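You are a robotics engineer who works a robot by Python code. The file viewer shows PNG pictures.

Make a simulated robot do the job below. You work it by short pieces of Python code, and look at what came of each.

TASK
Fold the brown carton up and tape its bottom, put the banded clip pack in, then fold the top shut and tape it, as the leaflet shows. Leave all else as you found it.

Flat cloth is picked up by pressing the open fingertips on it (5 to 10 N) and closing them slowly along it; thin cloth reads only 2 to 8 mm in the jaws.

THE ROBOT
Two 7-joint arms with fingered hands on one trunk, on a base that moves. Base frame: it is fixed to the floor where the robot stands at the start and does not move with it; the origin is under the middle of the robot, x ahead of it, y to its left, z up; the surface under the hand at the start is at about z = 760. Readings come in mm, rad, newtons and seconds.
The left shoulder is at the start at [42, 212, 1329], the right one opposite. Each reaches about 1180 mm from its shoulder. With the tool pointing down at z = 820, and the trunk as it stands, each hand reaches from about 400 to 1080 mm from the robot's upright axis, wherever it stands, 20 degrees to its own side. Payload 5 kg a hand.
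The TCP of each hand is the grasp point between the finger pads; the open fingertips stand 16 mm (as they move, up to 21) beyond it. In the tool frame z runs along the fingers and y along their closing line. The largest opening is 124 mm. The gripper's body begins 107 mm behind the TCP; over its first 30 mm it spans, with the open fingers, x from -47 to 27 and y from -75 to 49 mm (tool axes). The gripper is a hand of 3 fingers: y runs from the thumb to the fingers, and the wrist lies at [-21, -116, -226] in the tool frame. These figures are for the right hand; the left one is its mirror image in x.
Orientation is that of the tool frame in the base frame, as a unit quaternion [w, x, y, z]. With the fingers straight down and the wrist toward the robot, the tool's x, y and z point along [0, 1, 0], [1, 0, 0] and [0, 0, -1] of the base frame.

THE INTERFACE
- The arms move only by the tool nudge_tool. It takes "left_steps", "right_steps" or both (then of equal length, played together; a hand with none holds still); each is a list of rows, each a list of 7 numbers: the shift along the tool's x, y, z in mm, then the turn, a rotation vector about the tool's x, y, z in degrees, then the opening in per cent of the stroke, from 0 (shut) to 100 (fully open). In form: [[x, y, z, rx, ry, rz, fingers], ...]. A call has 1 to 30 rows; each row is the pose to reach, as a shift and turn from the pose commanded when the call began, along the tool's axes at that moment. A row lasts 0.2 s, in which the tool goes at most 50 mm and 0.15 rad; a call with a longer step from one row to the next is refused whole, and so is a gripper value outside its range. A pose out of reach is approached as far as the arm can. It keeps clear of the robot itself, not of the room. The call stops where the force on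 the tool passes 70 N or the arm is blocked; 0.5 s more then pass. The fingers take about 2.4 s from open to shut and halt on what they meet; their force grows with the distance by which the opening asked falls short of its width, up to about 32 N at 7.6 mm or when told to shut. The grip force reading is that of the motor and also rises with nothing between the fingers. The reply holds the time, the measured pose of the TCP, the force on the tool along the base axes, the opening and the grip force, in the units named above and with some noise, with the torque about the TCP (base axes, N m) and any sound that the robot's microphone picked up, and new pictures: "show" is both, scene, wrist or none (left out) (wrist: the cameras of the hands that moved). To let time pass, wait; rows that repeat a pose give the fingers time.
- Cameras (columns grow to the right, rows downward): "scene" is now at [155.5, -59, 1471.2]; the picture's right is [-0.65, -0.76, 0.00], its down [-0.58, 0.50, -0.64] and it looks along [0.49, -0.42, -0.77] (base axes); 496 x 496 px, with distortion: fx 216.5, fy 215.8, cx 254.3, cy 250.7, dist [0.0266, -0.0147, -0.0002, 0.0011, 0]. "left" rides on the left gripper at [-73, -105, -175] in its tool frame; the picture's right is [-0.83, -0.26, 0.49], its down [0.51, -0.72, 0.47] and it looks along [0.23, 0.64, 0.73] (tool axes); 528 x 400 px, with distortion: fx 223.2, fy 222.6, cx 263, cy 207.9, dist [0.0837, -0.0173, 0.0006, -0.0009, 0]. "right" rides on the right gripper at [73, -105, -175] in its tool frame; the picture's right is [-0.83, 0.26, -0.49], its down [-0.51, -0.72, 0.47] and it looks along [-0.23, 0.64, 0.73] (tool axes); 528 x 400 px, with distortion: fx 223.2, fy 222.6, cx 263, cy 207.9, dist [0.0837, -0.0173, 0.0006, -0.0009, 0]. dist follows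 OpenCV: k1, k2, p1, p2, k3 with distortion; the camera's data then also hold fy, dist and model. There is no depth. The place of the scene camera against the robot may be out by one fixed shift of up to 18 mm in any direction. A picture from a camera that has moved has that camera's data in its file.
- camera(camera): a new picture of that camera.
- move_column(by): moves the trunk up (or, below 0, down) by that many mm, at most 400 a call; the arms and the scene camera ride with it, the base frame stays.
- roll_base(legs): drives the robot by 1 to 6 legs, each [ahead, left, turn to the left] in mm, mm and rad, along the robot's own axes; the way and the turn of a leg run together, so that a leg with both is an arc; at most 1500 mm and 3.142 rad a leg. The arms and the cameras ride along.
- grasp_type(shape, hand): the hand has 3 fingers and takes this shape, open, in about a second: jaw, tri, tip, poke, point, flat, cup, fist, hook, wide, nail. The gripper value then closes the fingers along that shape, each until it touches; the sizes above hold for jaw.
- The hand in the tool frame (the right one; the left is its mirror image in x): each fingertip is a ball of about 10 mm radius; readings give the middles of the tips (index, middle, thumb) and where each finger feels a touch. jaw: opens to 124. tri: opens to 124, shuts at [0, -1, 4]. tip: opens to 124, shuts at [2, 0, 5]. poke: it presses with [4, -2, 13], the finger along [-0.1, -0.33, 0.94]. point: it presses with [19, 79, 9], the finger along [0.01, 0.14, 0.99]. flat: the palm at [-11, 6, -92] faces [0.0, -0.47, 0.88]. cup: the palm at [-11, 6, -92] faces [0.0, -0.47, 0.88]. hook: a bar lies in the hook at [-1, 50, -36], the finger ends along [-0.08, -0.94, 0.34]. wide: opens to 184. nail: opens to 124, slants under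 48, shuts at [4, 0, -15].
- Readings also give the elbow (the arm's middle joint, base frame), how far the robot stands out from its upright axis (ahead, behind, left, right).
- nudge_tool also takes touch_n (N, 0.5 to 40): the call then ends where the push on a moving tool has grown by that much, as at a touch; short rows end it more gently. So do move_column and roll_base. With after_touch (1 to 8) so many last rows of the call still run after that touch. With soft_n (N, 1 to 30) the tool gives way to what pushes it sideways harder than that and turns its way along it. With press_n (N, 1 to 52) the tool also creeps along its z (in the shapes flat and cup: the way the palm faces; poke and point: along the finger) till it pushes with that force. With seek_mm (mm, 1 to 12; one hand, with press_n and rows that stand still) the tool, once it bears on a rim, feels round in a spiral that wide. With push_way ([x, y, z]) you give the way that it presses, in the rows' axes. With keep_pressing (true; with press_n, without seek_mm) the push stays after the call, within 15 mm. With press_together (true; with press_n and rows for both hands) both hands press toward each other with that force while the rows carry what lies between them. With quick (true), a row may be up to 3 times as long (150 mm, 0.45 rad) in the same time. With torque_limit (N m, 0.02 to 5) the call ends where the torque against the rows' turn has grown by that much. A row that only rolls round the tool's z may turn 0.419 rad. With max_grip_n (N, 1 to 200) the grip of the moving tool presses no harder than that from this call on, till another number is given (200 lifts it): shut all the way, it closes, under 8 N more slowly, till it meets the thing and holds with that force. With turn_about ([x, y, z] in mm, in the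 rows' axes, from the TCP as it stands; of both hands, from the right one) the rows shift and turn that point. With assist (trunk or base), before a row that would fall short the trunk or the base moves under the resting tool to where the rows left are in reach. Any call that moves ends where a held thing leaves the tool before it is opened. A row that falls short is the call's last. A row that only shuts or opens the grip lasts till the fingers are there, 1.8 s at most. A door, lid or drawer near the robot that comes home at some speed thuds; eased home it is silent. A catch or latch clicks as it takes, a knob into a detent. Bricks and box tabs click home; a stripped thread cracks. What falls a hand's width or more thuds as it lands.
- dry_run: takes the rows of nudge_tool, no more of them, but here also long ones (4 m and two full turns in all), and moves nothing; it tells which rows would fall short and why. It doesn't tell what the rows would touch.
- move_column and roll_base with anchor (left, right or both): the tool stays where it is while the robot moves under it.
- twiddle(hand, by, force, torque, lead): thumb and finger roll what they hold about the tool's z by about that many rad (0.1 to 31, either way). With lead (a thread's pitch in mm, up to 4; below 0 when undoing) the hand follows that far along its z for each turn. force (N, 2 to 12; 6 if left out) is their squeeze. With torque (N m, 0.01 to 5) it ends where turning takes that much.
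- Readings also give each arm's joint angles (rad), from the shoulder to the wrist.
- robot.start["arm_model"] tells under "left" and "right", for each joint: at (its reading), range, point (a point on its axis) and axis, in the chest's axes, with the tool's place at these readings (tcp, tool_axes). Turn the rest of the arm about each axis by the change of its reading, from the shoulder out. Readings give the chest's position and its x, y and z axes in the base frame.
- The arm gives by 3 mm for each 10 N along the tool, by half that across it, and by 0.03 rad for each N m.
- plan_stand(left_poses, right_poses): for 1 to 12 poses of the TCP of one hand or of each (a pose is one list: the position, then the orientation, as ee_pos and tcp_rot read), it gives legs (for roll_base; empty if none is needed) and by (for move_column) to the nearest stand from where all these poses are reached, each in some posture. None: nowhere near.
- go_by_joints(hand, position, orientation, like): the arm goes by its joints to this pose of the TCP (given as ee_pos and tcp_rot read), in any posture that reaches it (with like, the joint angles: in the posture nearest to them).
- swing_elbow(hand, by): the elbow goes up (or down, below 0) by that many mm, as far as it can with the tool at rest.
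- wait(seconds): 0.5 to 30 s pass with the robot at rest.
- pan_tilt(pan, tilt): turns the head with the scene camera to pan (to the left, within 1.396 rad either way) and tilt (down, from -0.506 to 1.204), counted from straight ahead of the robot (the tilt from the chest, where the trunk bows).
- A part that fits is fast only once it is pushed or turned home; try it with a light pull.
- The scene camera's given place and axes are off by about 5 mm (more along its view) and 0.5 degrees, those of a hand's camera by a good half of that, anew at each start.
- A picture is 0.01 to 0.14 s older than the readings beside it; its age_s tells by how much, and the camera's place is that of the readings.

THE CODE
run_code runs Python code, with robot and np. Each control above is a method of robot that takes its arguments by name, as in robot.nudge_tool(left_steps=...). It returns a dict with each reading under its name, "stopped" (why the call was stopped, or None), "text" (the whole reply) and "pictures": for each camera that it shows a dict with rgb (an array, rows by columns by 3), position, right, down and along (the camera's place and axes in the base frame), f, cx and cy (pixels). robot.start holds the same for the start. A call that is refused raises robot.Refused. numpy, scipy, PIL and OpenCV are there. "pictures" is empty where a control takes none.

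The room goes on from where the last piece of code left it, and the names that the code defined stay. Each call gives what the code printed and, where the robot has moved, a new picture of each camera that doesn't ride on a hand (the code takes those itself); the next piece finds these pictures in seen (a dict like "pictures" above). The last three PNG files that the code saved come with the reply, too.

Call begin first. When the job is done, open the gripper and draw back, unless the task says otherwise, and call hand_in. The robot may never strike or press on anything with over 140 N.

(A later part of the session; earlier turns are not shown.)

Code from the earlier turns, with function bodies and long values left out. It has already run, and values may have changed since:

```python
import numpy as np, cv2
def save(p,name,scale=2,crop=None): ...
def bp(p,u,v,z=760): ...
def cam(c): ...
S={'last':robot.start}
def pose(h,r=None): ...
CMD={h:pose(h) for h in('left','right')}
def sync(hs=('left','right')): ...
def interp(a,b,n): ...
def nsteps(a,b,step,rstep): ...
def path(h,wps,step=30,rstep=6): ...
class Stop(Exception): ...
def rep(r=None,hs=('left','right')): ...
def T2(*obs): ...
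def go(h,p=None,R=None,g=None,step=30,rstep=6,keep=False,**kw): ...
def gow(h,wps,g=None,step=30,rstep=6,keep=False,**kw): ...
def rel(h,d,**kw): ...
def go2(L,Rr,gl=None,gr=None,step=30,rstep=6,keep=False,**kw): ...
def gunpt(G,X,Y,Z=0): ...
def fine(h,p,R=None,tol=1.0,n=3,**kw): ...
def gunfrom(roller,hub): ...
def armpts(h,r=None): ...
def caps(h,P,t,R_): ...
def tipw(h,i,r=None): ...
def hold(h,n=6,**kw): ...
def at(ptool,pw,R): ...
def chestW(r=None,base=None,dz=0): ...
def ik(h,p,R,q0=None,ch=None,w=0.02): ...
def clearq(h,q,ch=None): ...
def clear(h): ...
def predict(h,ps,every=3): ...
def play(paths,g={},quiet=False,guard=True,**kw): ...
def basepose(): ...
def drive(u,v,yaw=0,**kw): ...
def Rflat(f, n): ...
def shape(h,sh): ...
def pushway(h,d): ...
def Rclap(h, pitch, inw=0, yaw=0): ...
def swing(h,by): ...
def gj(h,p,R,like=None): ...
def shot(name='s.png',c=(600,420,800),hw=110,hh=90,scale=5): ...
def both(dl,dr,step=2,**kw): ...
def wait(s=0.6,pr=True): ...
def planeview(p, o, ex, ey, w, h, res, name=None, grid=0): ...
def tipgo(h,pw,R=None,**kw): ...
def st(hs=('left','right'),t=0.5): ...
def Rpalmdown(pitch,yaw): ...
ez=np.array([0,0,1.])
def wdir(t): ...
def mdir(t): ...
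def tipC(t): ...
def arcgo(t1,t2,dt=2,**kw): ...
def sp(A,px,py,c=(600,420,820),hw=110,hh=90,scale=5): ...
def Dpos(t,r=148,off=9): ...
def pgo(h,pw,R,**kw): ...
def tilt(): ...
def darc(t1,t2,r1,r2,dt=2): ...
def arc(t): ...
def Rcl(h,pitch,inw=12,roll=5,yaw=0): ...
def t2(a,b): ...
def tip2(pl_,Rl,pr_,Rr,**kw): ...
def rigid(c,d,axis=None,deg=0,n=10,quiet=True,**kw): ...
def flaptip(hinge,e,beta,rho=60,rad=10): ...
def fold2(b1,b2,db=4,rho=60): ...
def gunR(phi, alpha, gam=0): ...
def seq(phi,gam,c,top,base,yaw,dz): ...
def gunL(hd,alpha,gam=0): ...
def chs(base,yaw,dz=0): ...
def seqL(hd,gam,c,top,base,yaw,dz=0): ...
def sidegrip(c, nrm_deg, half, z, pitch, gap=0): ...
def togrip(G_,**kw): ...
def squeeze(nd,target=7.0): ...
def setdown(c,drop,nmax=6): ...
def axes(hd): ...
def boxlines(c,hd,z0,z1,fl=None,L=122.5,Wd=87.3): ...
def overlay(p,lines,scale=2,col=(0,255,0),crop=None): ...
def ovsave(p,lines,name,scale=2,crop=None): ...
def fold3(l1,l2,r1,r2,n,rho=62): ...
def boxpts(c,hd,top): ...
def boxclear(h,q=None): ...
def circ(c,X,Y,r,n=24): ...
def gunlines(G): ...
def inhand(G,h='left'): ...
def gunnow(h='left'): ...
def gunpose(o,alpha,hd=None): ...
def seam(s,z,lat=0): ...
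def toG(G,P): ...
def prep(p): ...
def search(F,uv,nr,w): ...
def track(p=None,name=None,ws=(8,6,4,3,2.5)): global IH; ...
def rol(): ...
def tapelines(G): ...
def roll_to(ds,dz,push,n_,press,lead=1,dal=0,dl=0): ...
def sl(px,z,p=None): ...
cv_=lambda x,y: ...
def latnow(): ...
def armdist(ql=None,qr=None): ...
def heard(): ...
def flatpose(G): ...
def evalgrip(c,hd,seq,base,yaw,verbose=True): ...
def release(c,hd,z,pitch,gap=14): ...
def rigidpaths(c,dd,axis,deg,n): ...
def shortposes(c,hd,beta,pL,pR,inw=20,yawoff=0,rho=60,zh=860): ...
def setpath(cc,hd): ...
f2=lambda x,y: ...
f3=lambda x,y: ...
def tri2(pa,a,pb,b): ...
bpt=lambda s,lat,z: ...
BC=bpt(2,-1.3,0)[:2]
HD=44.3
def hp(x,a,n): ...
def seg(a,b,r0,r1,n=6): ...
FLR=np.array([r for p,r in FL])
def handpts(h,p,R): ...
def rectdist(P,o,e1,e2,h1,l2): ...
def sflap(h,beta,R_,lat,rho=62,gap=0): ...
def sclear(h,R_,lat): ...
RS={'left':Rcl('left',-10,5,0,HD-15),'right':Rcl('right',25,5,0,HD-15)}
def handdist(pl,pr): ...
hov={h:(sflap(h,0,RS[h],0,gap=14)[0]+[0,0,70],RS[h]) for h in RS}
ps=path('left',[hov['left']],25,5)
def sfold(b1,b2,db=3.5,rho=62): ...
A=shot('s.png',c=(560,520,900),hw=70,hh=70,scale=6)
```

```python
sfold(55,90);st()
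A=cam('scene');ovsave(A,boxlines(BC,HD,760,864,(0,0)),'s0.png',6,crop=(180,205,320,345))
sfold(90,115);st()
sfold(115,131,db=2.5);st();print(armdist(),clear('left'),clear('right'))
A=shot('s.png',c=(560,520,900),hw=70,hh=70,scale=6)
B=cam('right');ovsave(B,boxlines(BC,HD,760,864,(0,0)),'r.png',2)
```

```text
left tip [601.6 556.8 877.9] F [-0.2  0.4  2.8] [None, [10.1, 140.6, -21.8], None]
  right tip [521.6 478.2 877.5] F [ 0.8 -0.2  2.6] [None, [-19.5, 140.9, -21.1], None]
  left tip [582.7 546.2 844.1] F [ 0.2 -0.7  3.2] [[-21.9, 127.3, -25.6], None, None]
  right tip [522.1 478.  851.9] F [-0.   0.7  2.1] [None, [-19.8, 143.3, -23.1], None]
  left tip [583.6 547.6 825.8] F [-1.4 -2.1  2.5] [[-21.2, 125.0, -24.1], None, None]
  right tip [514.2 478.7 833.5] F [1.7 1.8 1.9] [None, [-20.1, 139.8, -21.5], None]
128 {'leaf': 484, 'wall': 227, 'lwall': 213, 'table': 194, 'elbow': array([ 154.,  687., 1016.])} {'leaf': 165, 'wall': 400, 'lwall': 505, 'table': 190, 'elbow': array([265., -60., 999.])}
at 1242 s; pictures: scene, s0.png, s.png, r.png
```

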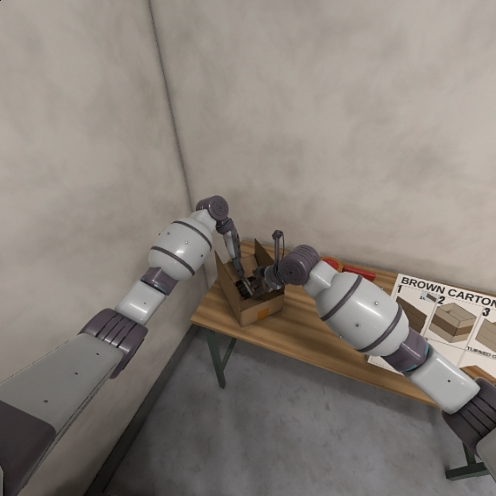

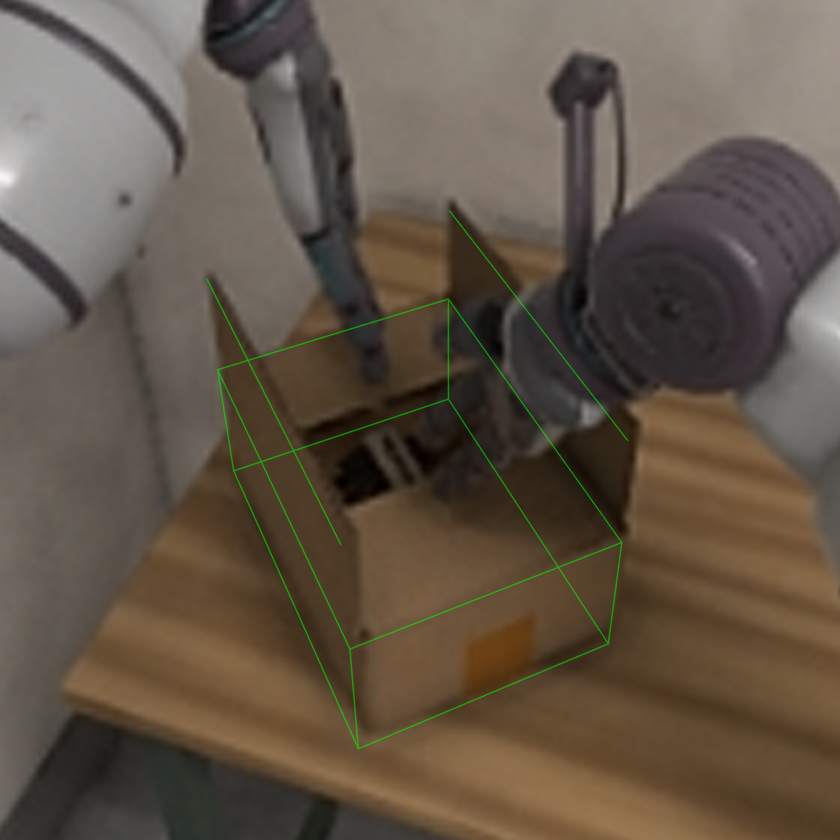

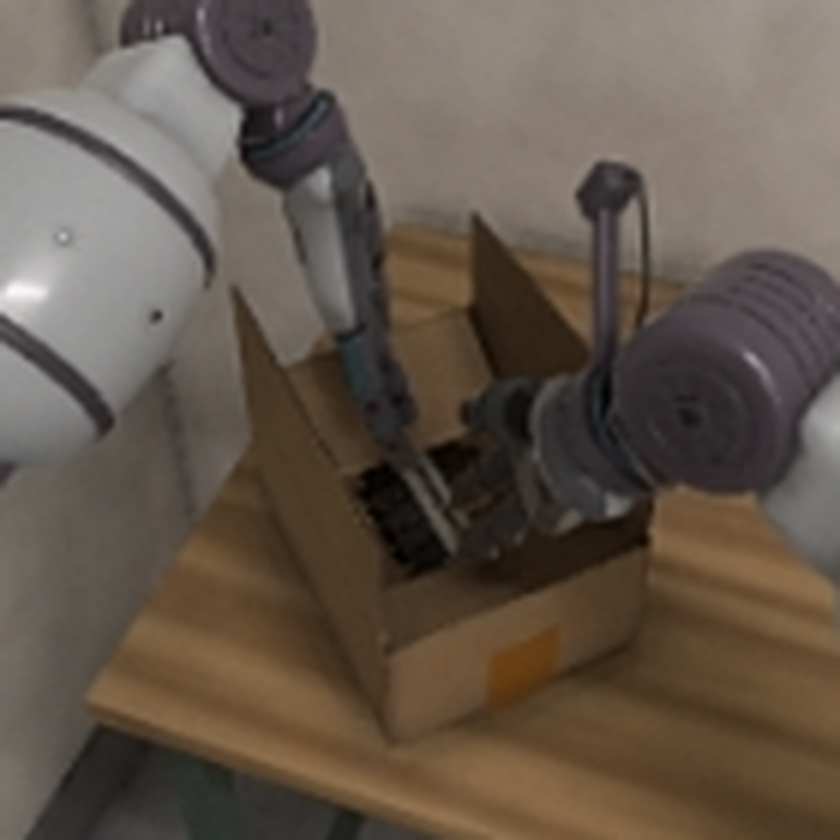

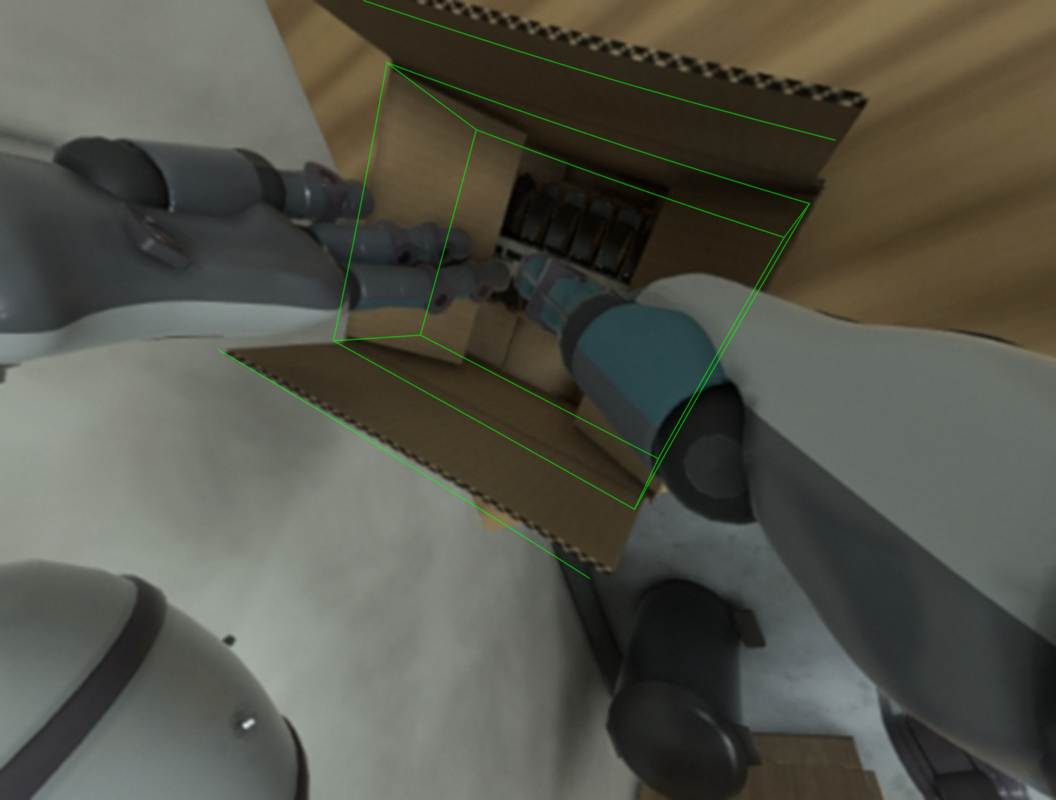

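```python
sfold(131,135,db=2);wait(3,False);st()
sfold(135,85,db=4);st()
go2(sflap('left',85,RS['left'],0,gap=40),sflap('right',85,RS['right'],0,gap=40),step=10,quiet=True);st()
A=shot('s.png',c=(560,520,900),hw=70,hh=70,scale=6)
B=cam('right');save(B,'r.png',2)
```

```text
left tip [584.6 550.4 821.2] F [-1.7 -0.4  1.4] [[-23.5, 128.7, -28.0], None, None]
  right tip [514.3 475.3 829.7] F [0.8 0.6 2.3] [None, [-21.4, 141.0, -21.4], None]
  left tip [605.  560.7 882. ] F [ 0.2  0.2 -0.6] None
  right tip [519.5 479.7 881.6] F [0.3 0.1 0. ] None
  left tip [606.3 563.9 916.4] F [-0.4  0.2 -0.8] None
  right tip [516.  473.9 918. ] F [-0.2  0.3 -0.8] None
at 1252 s; pictures: scene, s.png, r.png
```

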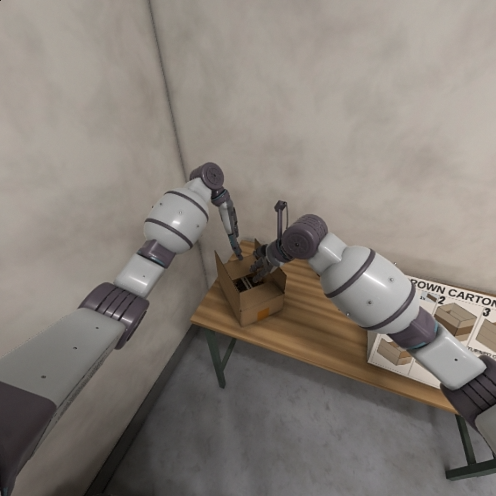

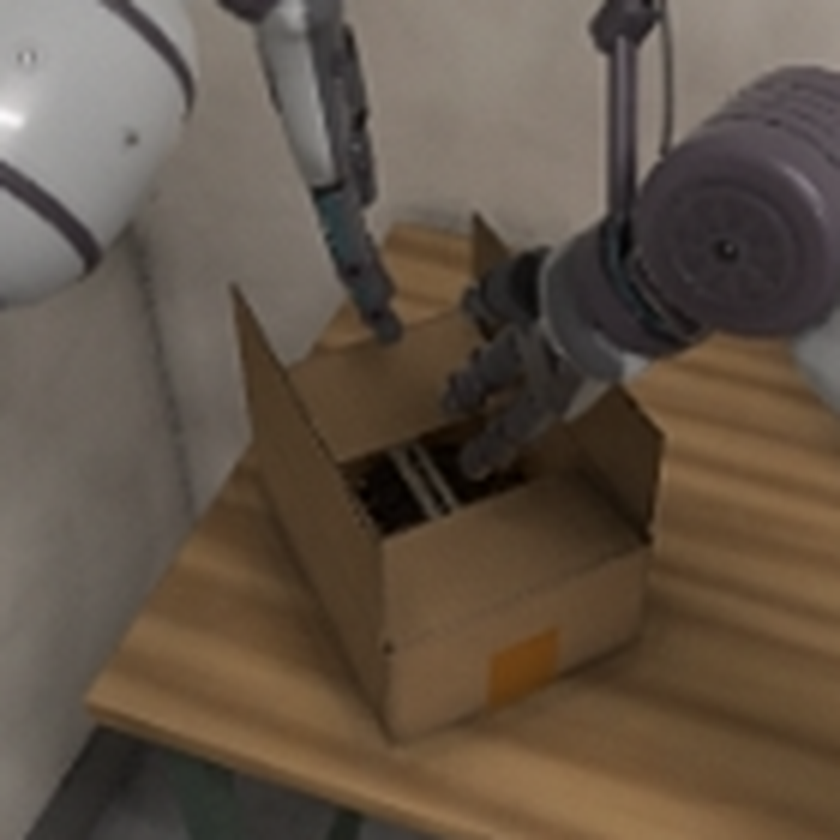

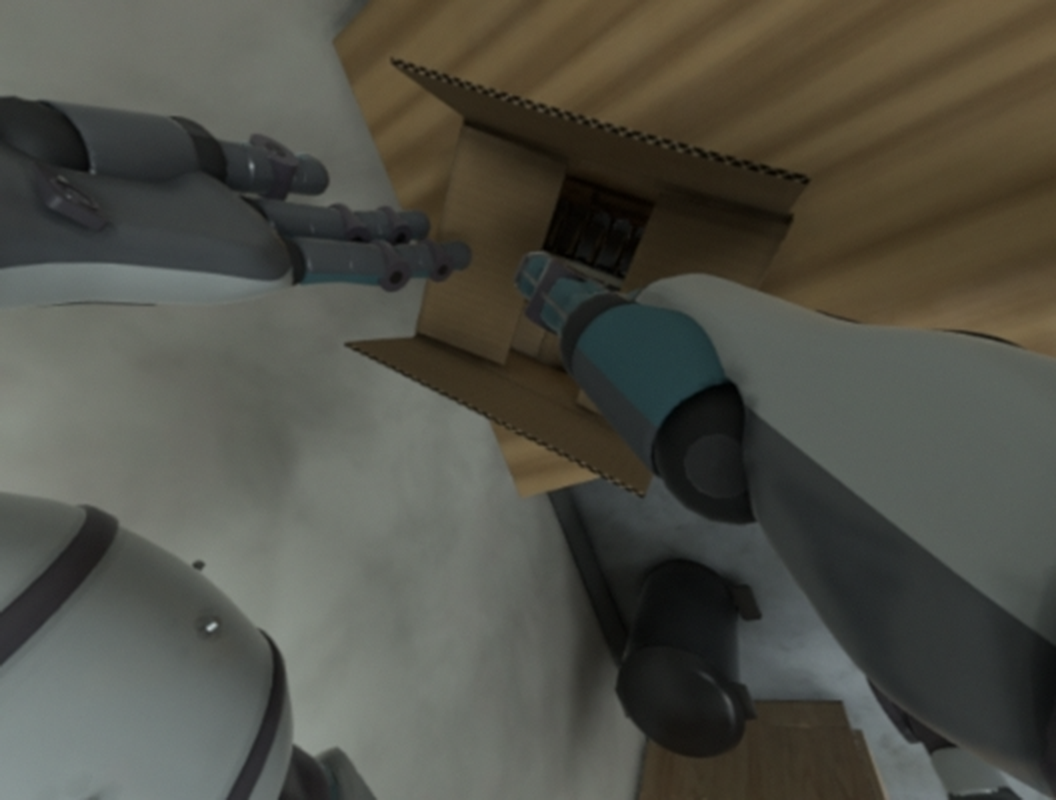

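```python
P4=[bp(B,(x+.5)/2-.5,(y+.5)/2-.5,948) for x,y in((391,60),(808,180),(345,344),(645,496))];print(np.round(P4,1))
cc=np.mean(P4,0);dv=(P4[0]-P4[1])+(P4[2]-P4[3]);print(cc,np.degrees(np.arctan2(dv[1],dv[0])),np.linalg.norm(dv)/2,np.linalg.norm(P4[0]+P4[1]-P4[2]-P4[3])/2)
BC=cc[:2].copy();HD=float(np.degrees(np.arctan2(dv[1],dv[0])));d,l=axes(HD)
ZL=863.
def lflap(h,beta,R_,rho=62,gap=0,s0=0):
    d,l=axes(HD);s=1 if h=='left' else -1;hinge=np.r_[BC,ZL]+s*86*l+s0*d;b=np.radians(beta)
    e=-s*np.sin(b)*l+np.cos(b)*ez;nn=s*np.cos(b)*l+np.sin(b)*ez
    T=handpts(h,np.zeros(3),R_)[[0,6]];w=np.exp(-(T@nn-(T@nn).min())/4);w/=w.sum()
    p=hinge+rho*e-w@T
    p=p+nn*(np.interp(beta,[0,90],[10,13.5])+gap-((p+T-hinge)@nn).min())
    return p,R_
RLg={'left':Rcl('left',18,22,0,HD-10),'right':Rcl('right',18,22,0,HD-10)}
for b in(0,45,90):
    pl=lflap('left',b,RLg['left']);pr=lflap('right',b,RLg['right'])
    ql,el_,_=ik('left',*pl);qr,er_,_=ik('right',*pr)
    print(b,handdist(pl,pr),armdist(ql,qr),round(el_),round(er_),ql.round(2),qr.round(2),clearq('left',ql)['lwall'],clearq('right',qr)['leaf'])
```

```text
[[711.6 539.2 948. ]
 [544.8 369.2 948. ]
 [584.1 659.9 948. ]
 [418.8 489.4 948. ]]
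[564.81  514.432 948.   ] 45.72000669262922 237.7724969832735 174.83831085468591
0 172 259 0 0 [ 0.54  0.47 -0.07  2.1   0.98 -1.44  2.34] [ 1.18  0.34 -0.65  1.34  1.52 -1.52  1.65] 190 76
45 81 169 0 0 [ 0.63  0.46 -0.17  2.03  0.94 -1.4   2.38] [ 1.15  0.32 -0.68  1.41  1.49 -1.48  1.71] 192 95
90 28 117 0 0 [ 0.62  0.44 -0.23  1.96  0.9  -1.32  2.35] [ 1.1   0.3  -0.71  1.42  1.46 -1.43  1.7 ] 203 101
at 1252 s; pictures: none, as the robot has not moved
```

```python
sync()
both([10,10,75],[-10,-10,75],step=15,quiet=True)
hov={h:(lflap(h,0,RLg[h],gap=14)[0]+[0,0,75],RLg[h]) for h in RLg}
sync();n_=max(nsteps(CMD[h],hov[h],15,3) for h in hov);PP={h:interp(CMD[h],hov[h],n_) for h in hov}
print(n_,min(handdist(a,b) for a,b in zip(PP['left'],PP['right'])),[min((handpts(h,*p_)[:,2]-FLR).min() for p_ in PP[h]).round() for h in PP],[predict(h,PP[h])[0] for h in PP])
play(PP,quiet=True);print(clear('left'),clear('right'))
go2(lflap('left',0,RLg['left'],gap=14),lflap('right',0,RLg['right'],gap=14),step=12,quiet=True)
go2(lflap('left',0,RLg['left'],gap=1),lflap('right',0,RLg['right'],gap=1),step=4,quiet=True);st();print(clear('left'),clear('right'))
A=shot('s.png',c=(560,520,900),hw=70,hh=70,scale=6)
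```

```text
14 94 [np.float64(977.0), np.float64(983.0)] [{'leaf': 529, 'lwall': 120, 'wall': 258, 'table': 336}, {'leaf': 104, 'lwall': 529, 'wall': 185, 'table': 249}]
{'leaf': 563, 'wall': 486, 'lwall': 109, 'table': 337, 'elbow': array([-36., 791., 982.])} {'leaf': 102, 'wall': 185, 'lwall': 576, 'table': 271, 'elbow': array([ 350.,  -22., 1096.])}
  left tip [484.8 575.  914.6] F [-1.   0.9 -0.7] [None, [14.3, 130.6, -16.0], None]
  right tip [633.4 444.7 920.9] F [-0.1  0.8 -1. ] None
{'leaf': 537, 'wall': 478, 'lwall': 132, 'table': 262, 'elbow': array([-64., 768., 955.])} {'leaf': 73, 'wall': 194, 'lwall': 566, 'table': 240, 'elbow': array([ 331.,  -21., 1065.])}
at 1263 s; pictures: scene, s.png
```

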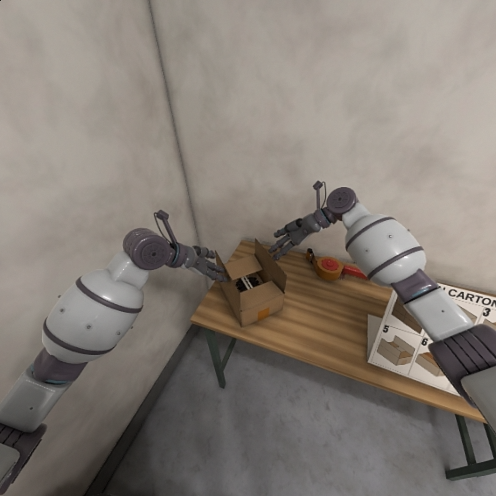

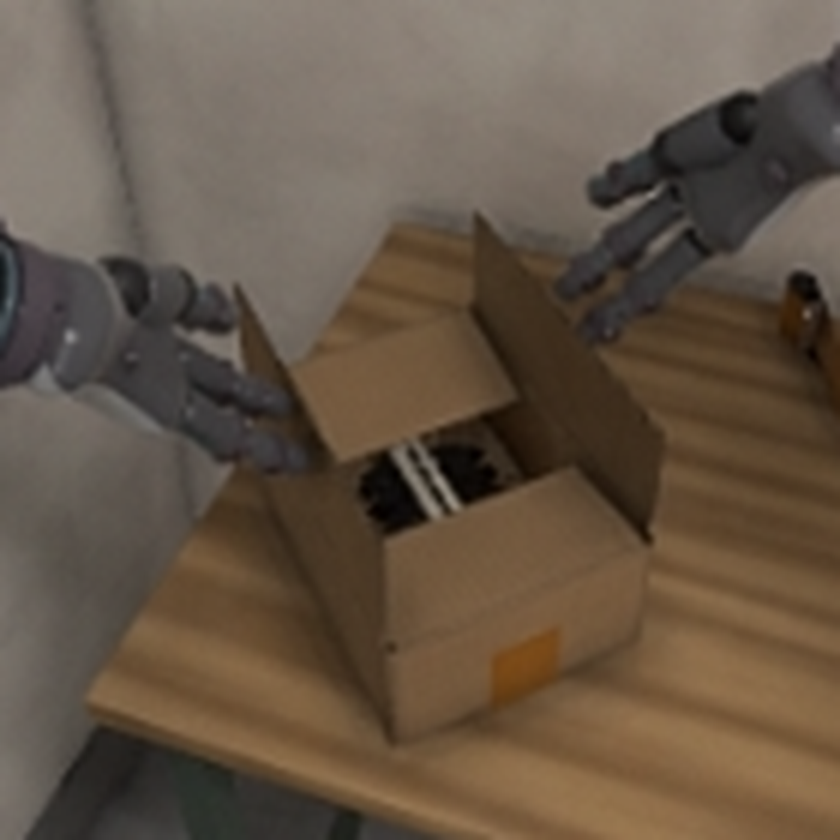

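```python
def lfold(b1,b2,db=3.5,rho=62):
    bs=np.linspace(b1,b2,int(abs(b2-b1)/db)+1)
    return play({h:[lflap(h,b,RLg[h],rho) for b in bs] for h in RLg},quiet=True)
lfold(0,35);st()
lfold(35,70);st()
A=shot('s0.png',c=(560,520,900),hw=70,hh=70,scale=6)
lfold(70,88,db=2.5);st()
A=shot('s.png',c=(560,520,900),hw=70,hh=70,scale=6)
B=cam('right');ovsave(B,boxlines(BC,HD,760,865,(90,90)),'r.png',2)
```

```text
left tip [515.5 560.2 919.9] F [-6.   6.  -0.7] [None, [15.2, 132.2, -16.6], None]
  right tip [612.4 467.1 921.5] F [ 5.1 -5.5 -0.3] [None, [-18.0, 134.7, -15.4], None]
  left tip [539.8 539.3 896.7] F [-0.5  0.6  0.5] [None, [13.8, 131.9, -14.8], None]
  right tip [588.4 491.4 894.7] F [ 0.1 -0.2 -0.1] None
  left tip [546.  532.3 878.4] F [-0.6  0.4 -0.4] [None, [14.1, 132.2, -15.5], None]
  right tip [582.2 497.8 875.7] F [ 0.1  0.  -0.9] None
at 1273 s; pictures: scene, s0.png, s.png, r.png
```

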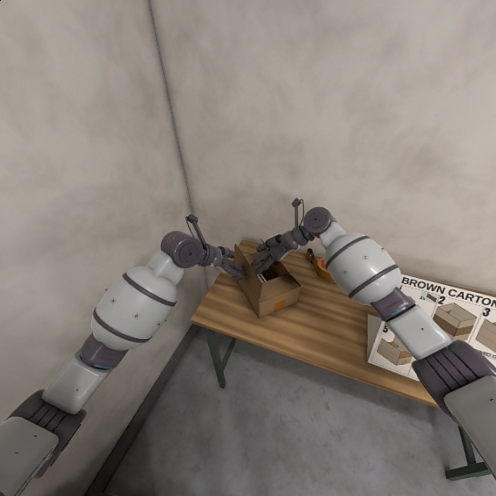

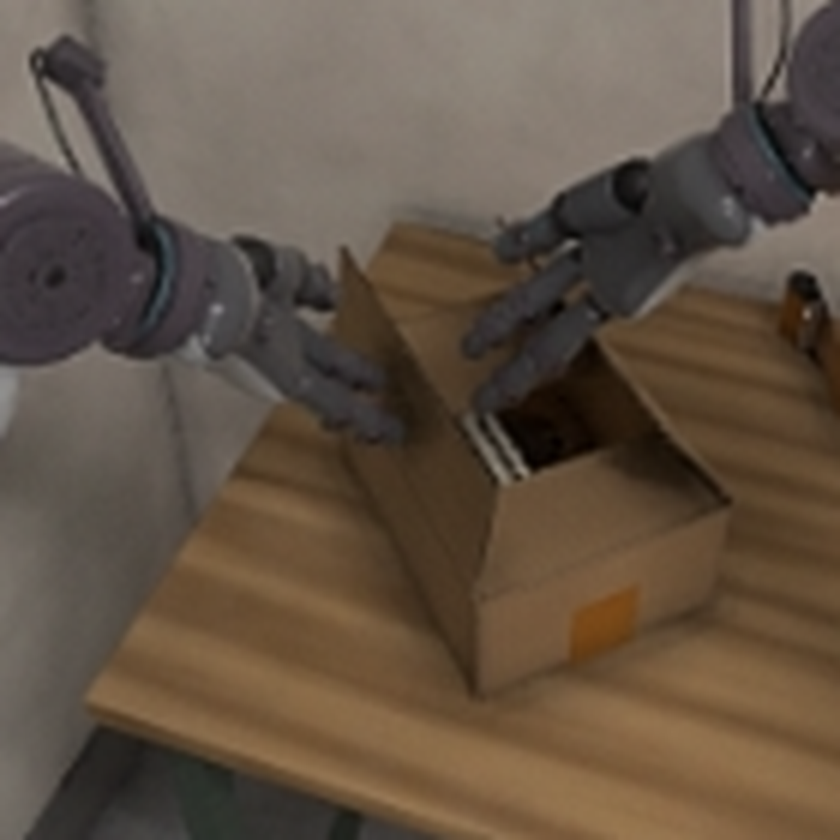

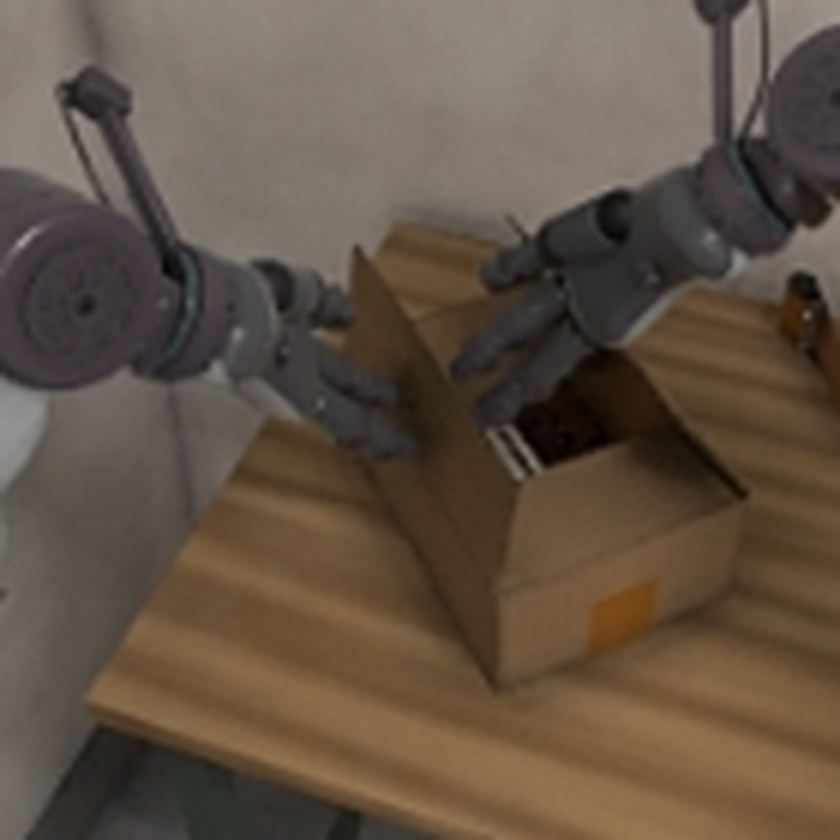

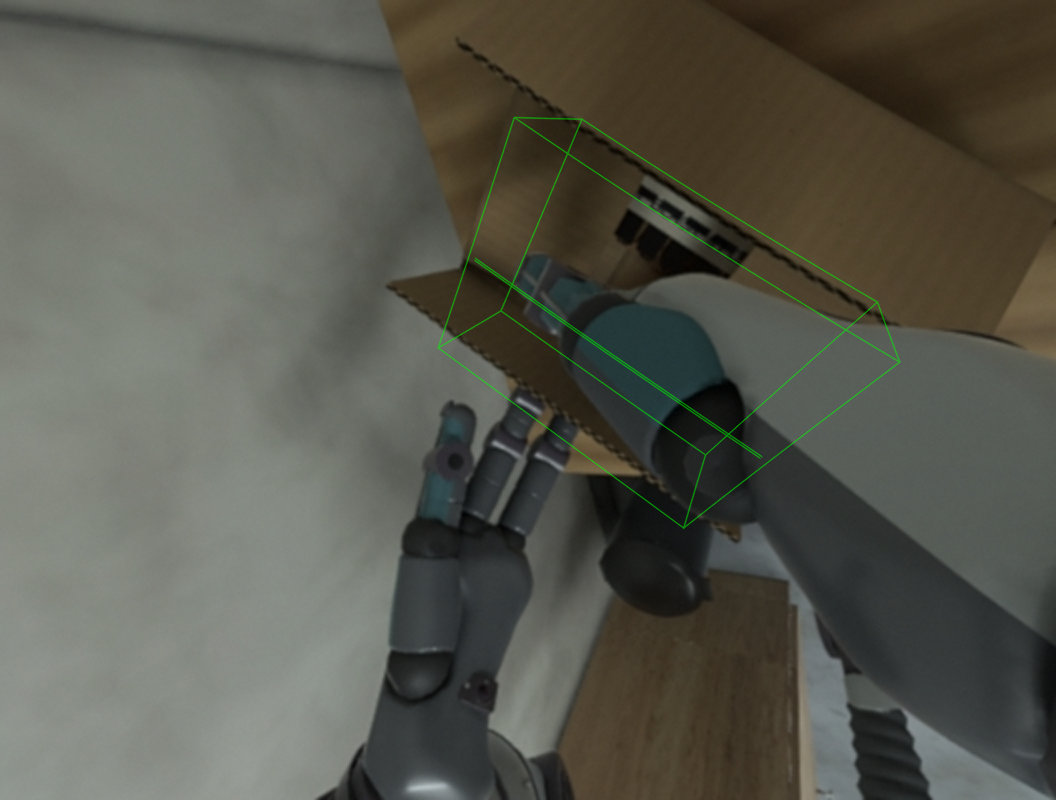

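```python
sync()
both(25*l+[0,0,10],[0,0,12],step=5,quiet=True);st()
both(25*l+[0,0,50],-12*l+[0,0,50],step=8,quiet=True);st()
both(10*l+[0,0,50],-20*l+[0,0,55],step=12,quiet=True);st()
A=shot('s.png',c=(610,470,900),hw=60,hh=60,scale=7)
B=cam('right');save(B,'r.png',2);BL=cam('left');save(BL,'l.png',2)
```

```text
left tip [529.  550.3 888.2] F [-0.2 -0.4  0.1] None
  right tip [581.8 496.6 889.8] F [-0.8 -0.8  0.3] None
  left tip [511.4 568.6 938.3] F [ 0.2  0.7 -0.4] None
  right tip [591.4 489.5 938.5] F [ 0.4 -0.4 -0.8] None
  left tip [502.9 575.8 988.6] F [-0.3  0.2  0. ] None
  right tip [604.4 473.8 992.8] F [ 0.6 -0.2 -0.7] None
at 1279 s; pictures: scene, s.png, r.png, l.png
```

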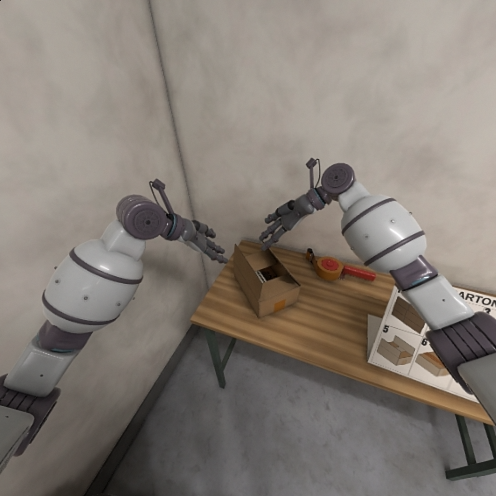

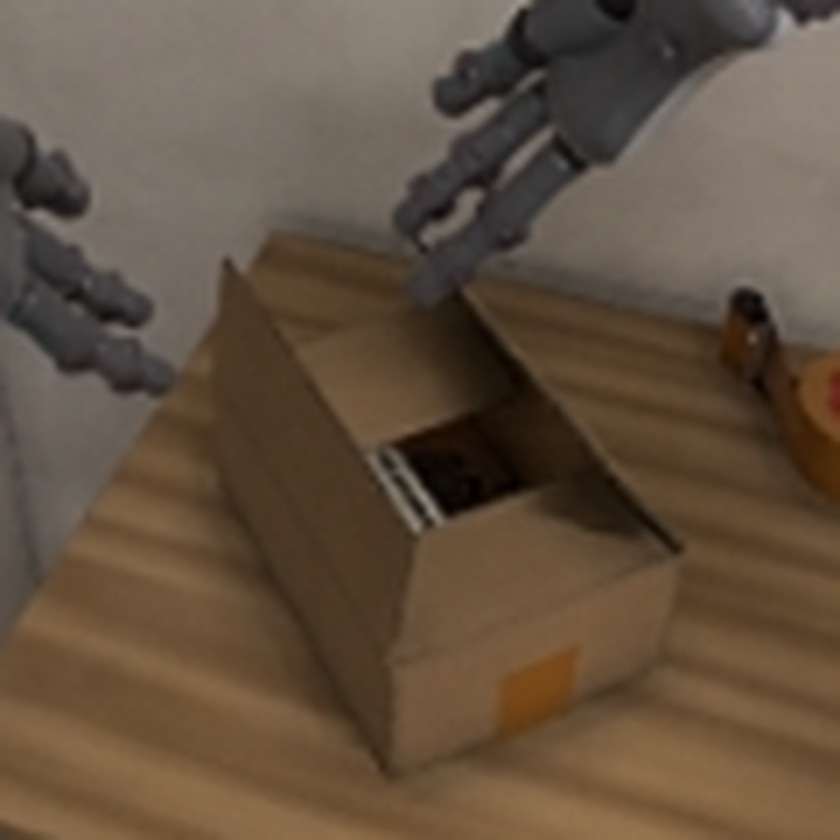

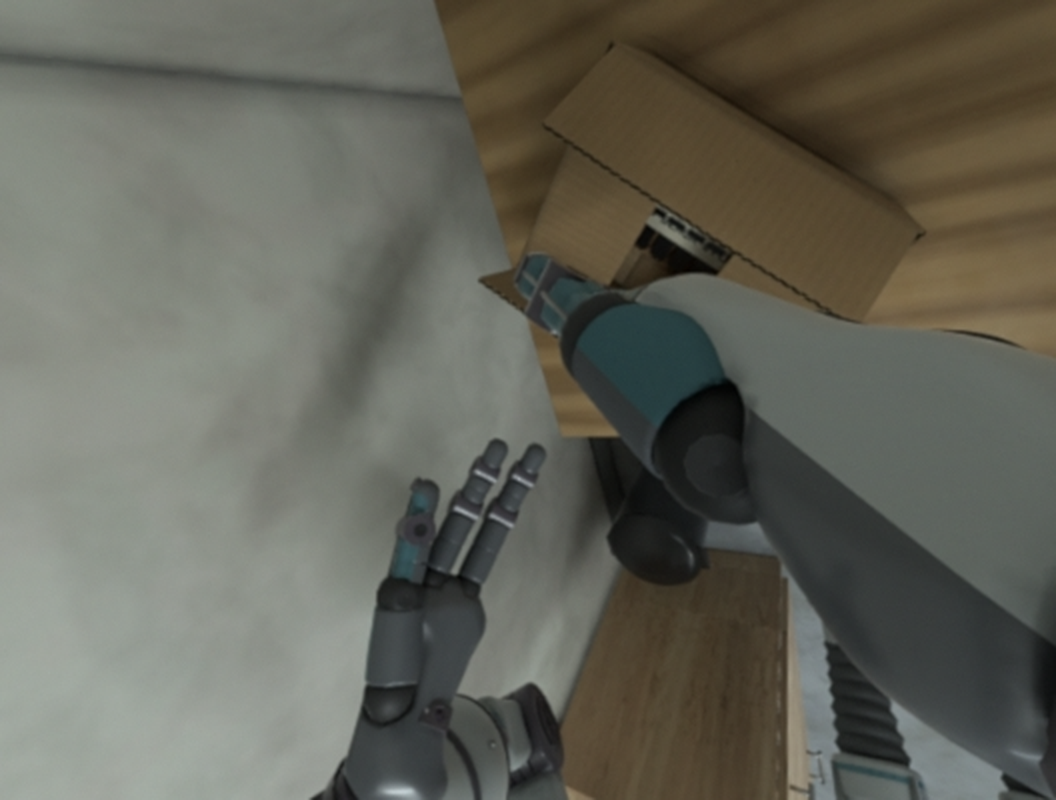

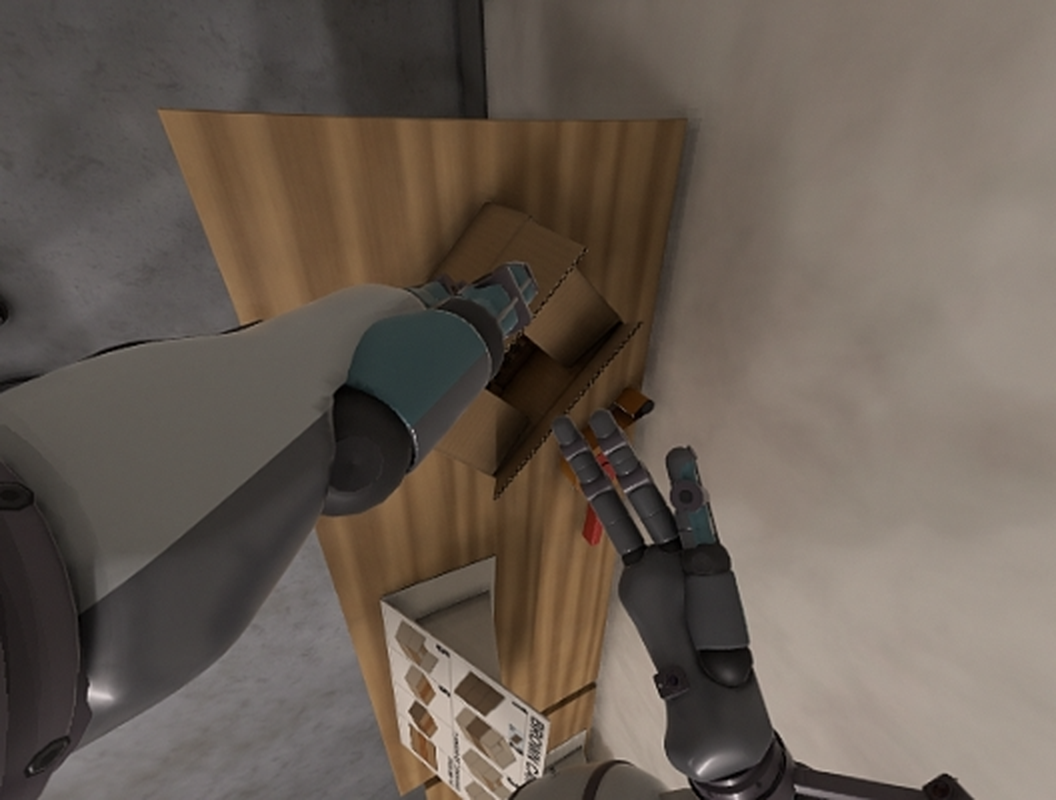

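```python
h2=lambda x,y:((x+.5)/2-.5,(y+.5)/2-.5)
a_=bp(B,*h2(612,43),863);b_=bp(B,*h2(923,235),863);dv=a_-b_;hd_=np.degrees(np.arctan2(dv[1],dv[0]));dn,ln=axes(hd_)
cc=(a_+b_)/2+87*ln;print(a_,b_,np.linalg.norm(dv),hd_,cc)
for nm,a,b in(('R flap far tip',(543,124),(641,322)),('L flap far tip',(479,280),(587,247))):
    P,e=tri2(B,h2(*a),BL,h2(*b));print(nm,P,e,((P-cc)@dn).round(1),((P-cc)@ln).round(1))
ovsave(B,boxlines(cc,hd_,760,864,(5,25)),'r.png',3,crop=(200,0,500,200));ovsave(BL,boxlines(cc,hd_,760,864,(5,25)),'l.png',4,crop=(180,80,350,270))
```

```text
[769.751 489.878 863.   ] [598.843 319.501 863.   ] 241.32525644733093 44.911006280283424 [622.875 466.303 863.   ]
R flap far tip [732.8 522.7 928.3] 2.7 117.7 -37.7
L flap far tip [650.4 602.8 943.3] 0.2 115.9 77.2
at 1279 s; pictures: r.png, l.png
```

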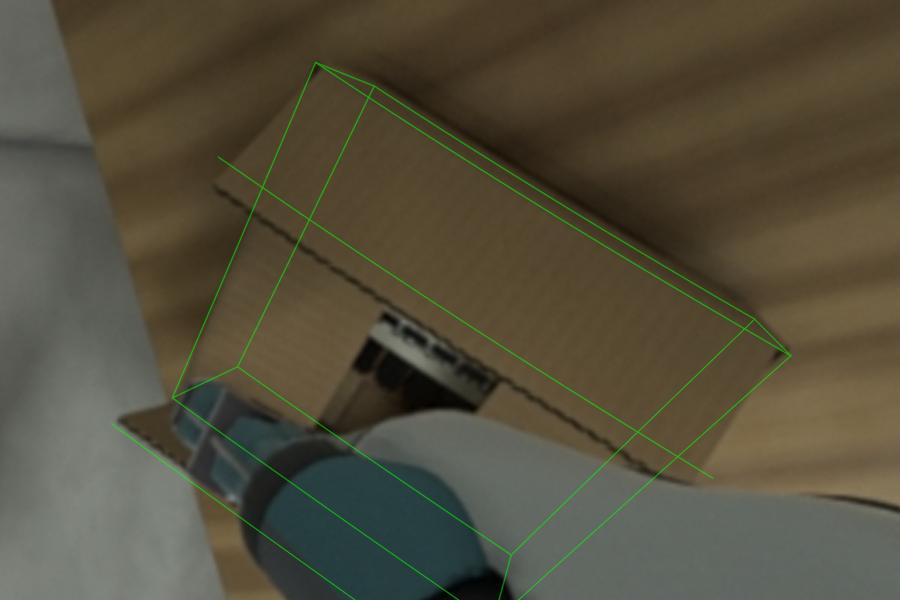

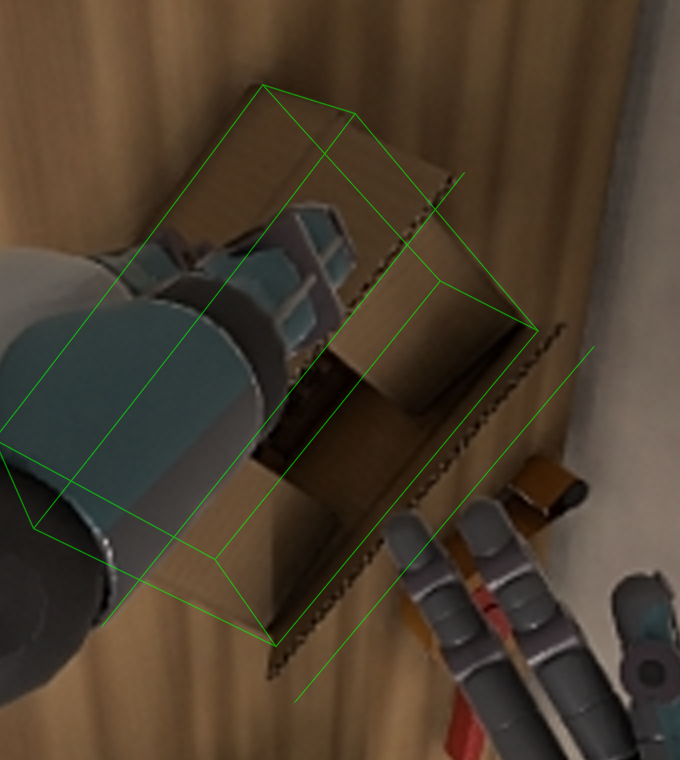

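```python
BC=np.array([622.,467.]);HD=45.;d,l=axes(HD)
swing('right',90)
Gh=sidegrip(BC,HD+90,87.5,985,10,gap=18);G1=sidegrip(BC,HD+90,87.5,838,10,gap=14)
sync()
for h in('left','right'): print(h,predict(h,path(h,[Gh[h],G1[h]])))
togrip(Gh,step=15,rstep=3,quiet=True);print(clear('left'),clear('right'))
print(predict('right',path('right',[G1['right']])))
```

```text
right swing None [] {'leaf': 134, 'wall': 222, 'lwall': 537, 'table': 341, 'elbow': array([ 372.,  -68., 1170.])} [ 1.47  0.51 -1.1   1.44  1.88 -1.24  1.75]
left ({'leaf': 452, 'lwall': 163, 'wall': 393, 'table': 193}, np.float64(0.011297560153601588), array([ 0.728,  0.493, -0.422,  1.885,  0.813, -1.383,  2.616]))
right ({'leaf': 60, 'lwall': 582, 'wall': 133, 'table': 193}, np.float64(0.01483248007044453), array([ 1.479,  0.37 , -1.221,  0.93 ,  1.814, -1.469,  1.272]))
{'leaf': 477, 'wall': 396, 'lwall': 156, 'table': 339, 'elbow': array([ 83., 744., 999.])} {'leaf': 147, 'wall': 135, 'lwall': 590, 'table': 338, 'elbow': array([ 398.,  -24., 1223.])}
({'leaf': 61, 'lwall': 588, 'wall': 134, 'table': 193}, np.float64(0.0024102987200074486), array([ 1.481,  0.37 , -1.226,  0.927,  1.818, -1.468,  1.27 ]))
at 1283 s; pictures: scene
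```

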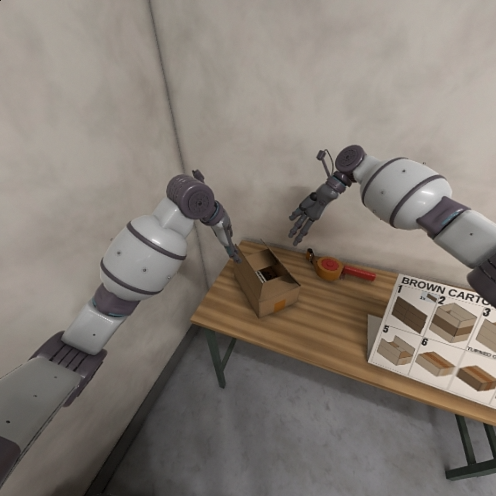

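```python
togrip(sidegrip(BC,HD+90,87.5,900,10,gap=16),step=15,quiet=True);print(clear('right'))
togrip(G1,step=12,quiet=True)
togrip(sidegrip(BC,HD+90,87.5,838,10,gap=0),step=4,quiet=True)
n=squeeze(HD+90,4.5)
c=np.r_[BC,838.];tg=np.array([562,520,838.])
rigid(c,tg-c,n=16);c=tg;BC=c[:2].copy();st()
A=cam('scene');ovsave(A,boxlines(BC,HD,760,864,(6,35)),'s.png',6,crop=(180,205,320,345))
B=cam('right');ovsave(B,boxlines(BC,HD,760,864,(6,35)),'r.png',2)
```

```text
{'leaf': 95, 'wall': 132, 'lwall': 587, 'table': 256, 'elbow': array([ 390.,  -11., 1185.])}
   clearance right {'leaf': 59, 'wall': 133, 'lwall': 587, 'table': 191, 'elbow': array([ 382.,    1., 1157.])}
  left tip [542.5 527.3 826.6] F [-2.4  3.6 -0.9] [[-17.3, 116.7, -23.5], [14.1, 128.8, -17.4], None]
  right tip [678.2 388.8 829.5] F [ 3.3 -2.9 -1. ] [[17.4, 117.0, -23.0], [-13.5, 128.2, -15.8], None]
  left tip [482.9 577.5 829.7] F [-3.1  3.2 -0.7] [[-17.3, 115.7, -22.0], [13.4, 128.4, -14.6], None]
  right tip [618.9 441.  828.9] F [ 3.  -4.3  0.2] [[17.0, 117.1, -23.3], [-15.5, 129.3, -16.0], None]
at 1296 s; pictures: scene, s.png, r.png
```

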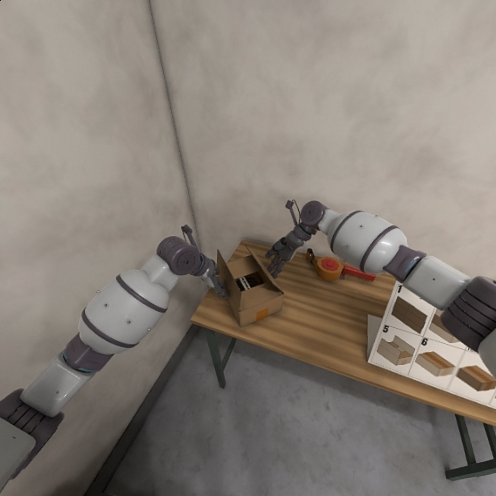

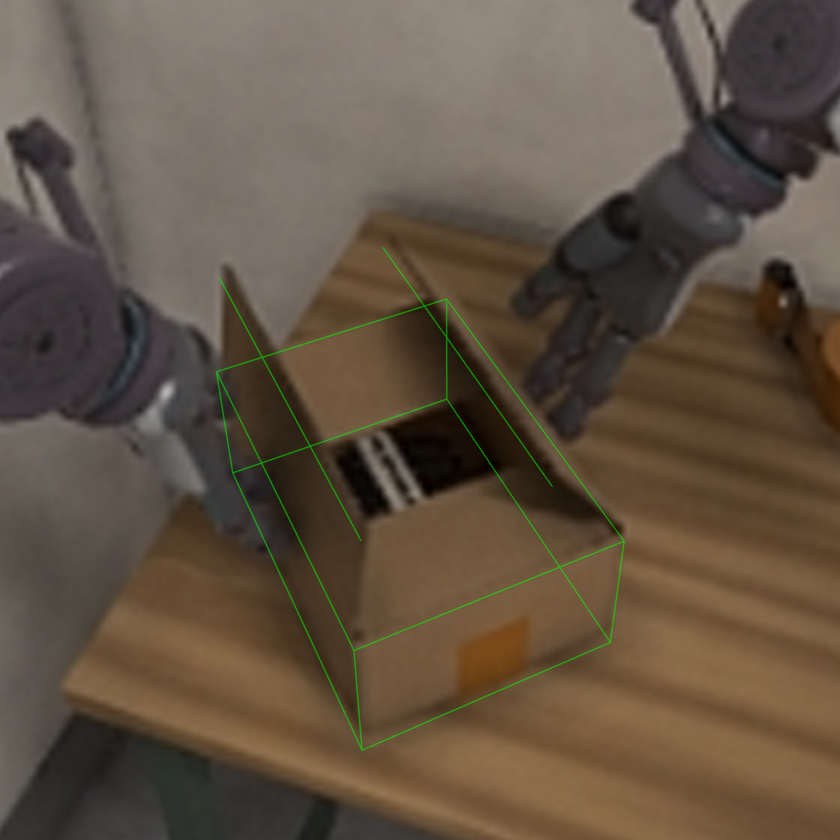

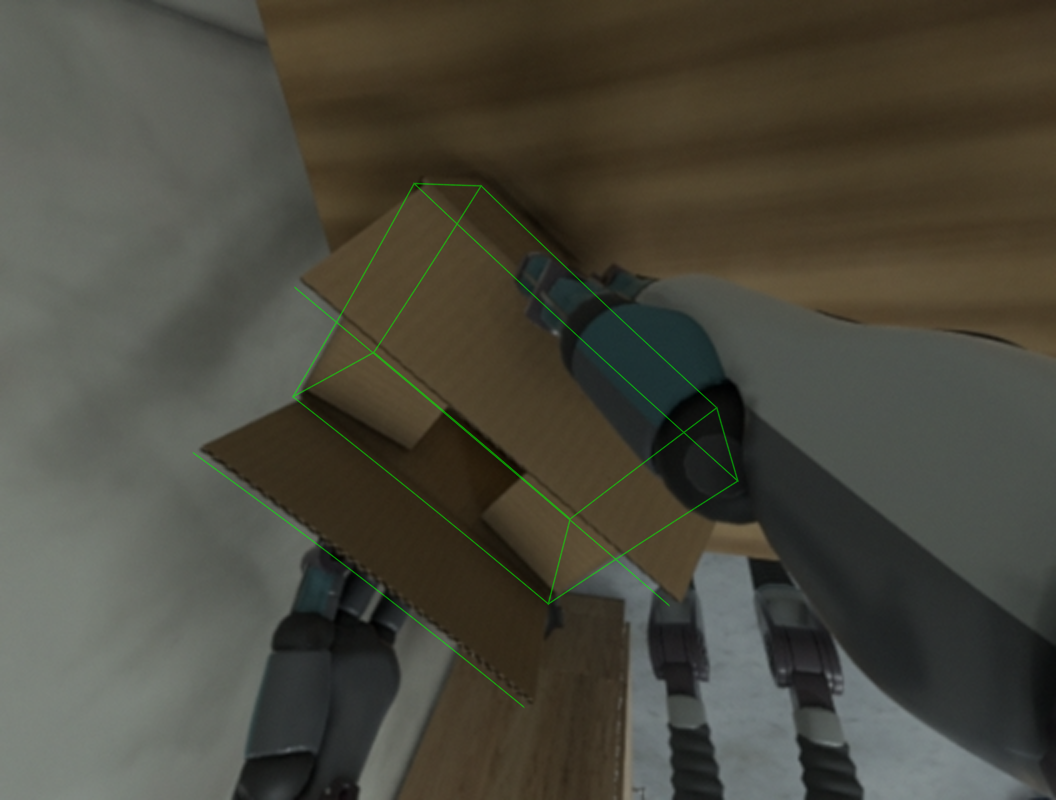

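```python
BC=BC-2.5*l[:2]
release(np.r_[BC,838],HD,838,10,gap=8)
Gr=lambda gap: sidegrip(BC,HD+90,87.5,849,10,gap=gap)['right']
go2(sidegrip(BC,HD+90,87.5,870,12,gap=25)['left'],Gr(8),step=8,quiet=True)
go2(lflap('left',4,RLg['left'],gap=14),Gr(1),step=8,rstep=3,quiet=True);st()
def lfold1(h,b1,b2,db=3,rho=62):
    bs=np.linspace(b1,b2,int(abs(b2-b1)/db)+1)
    return play({h:[lflap(h,b,RLg[h],rho) for b in bs]},quiet=True)
go('left',*lflap('left',4,RLg['left'],gap=1),step=4,quiet=True)
lfold1('left',4,30);st()
lfold1('left',30,48);st()
A=shot('s.png',c=(560,520,900),hw=70,hh=70,scale=6)
```

```text
left tip [484.2 585.5 918.6] F [-0.9 -0.1 -0.6] None
  right tip [622.9 439.5 837.9] F [-0.1  0.1 -0.1] [[16.9, 116.1, -22.3], None, None]
  left tip [513.4 568.  922.2] F [-3.5  3.1  1. ] [None, [14.5, 132.3, -16.4], None]
  right tip [625.3 435.6 839.4] F [ 3.5 -3.1 -1.1] [[17.4, 116.9, -24.1], [-13.8, 129.4, -15.9], None]
  left tip [524.1 557.7 914.1] F [-4.7  5.6  1.9] [None, [16.2, 135.0, -17.5], None]
  right tip [626.4 435.2 837.8] F [ 5.1 -4.9  1.1] [[16.9, 117.2, -23.8], [-14.0, 129.7, -15.8], None]
at 1308 s; pictures: scene, s.png
```

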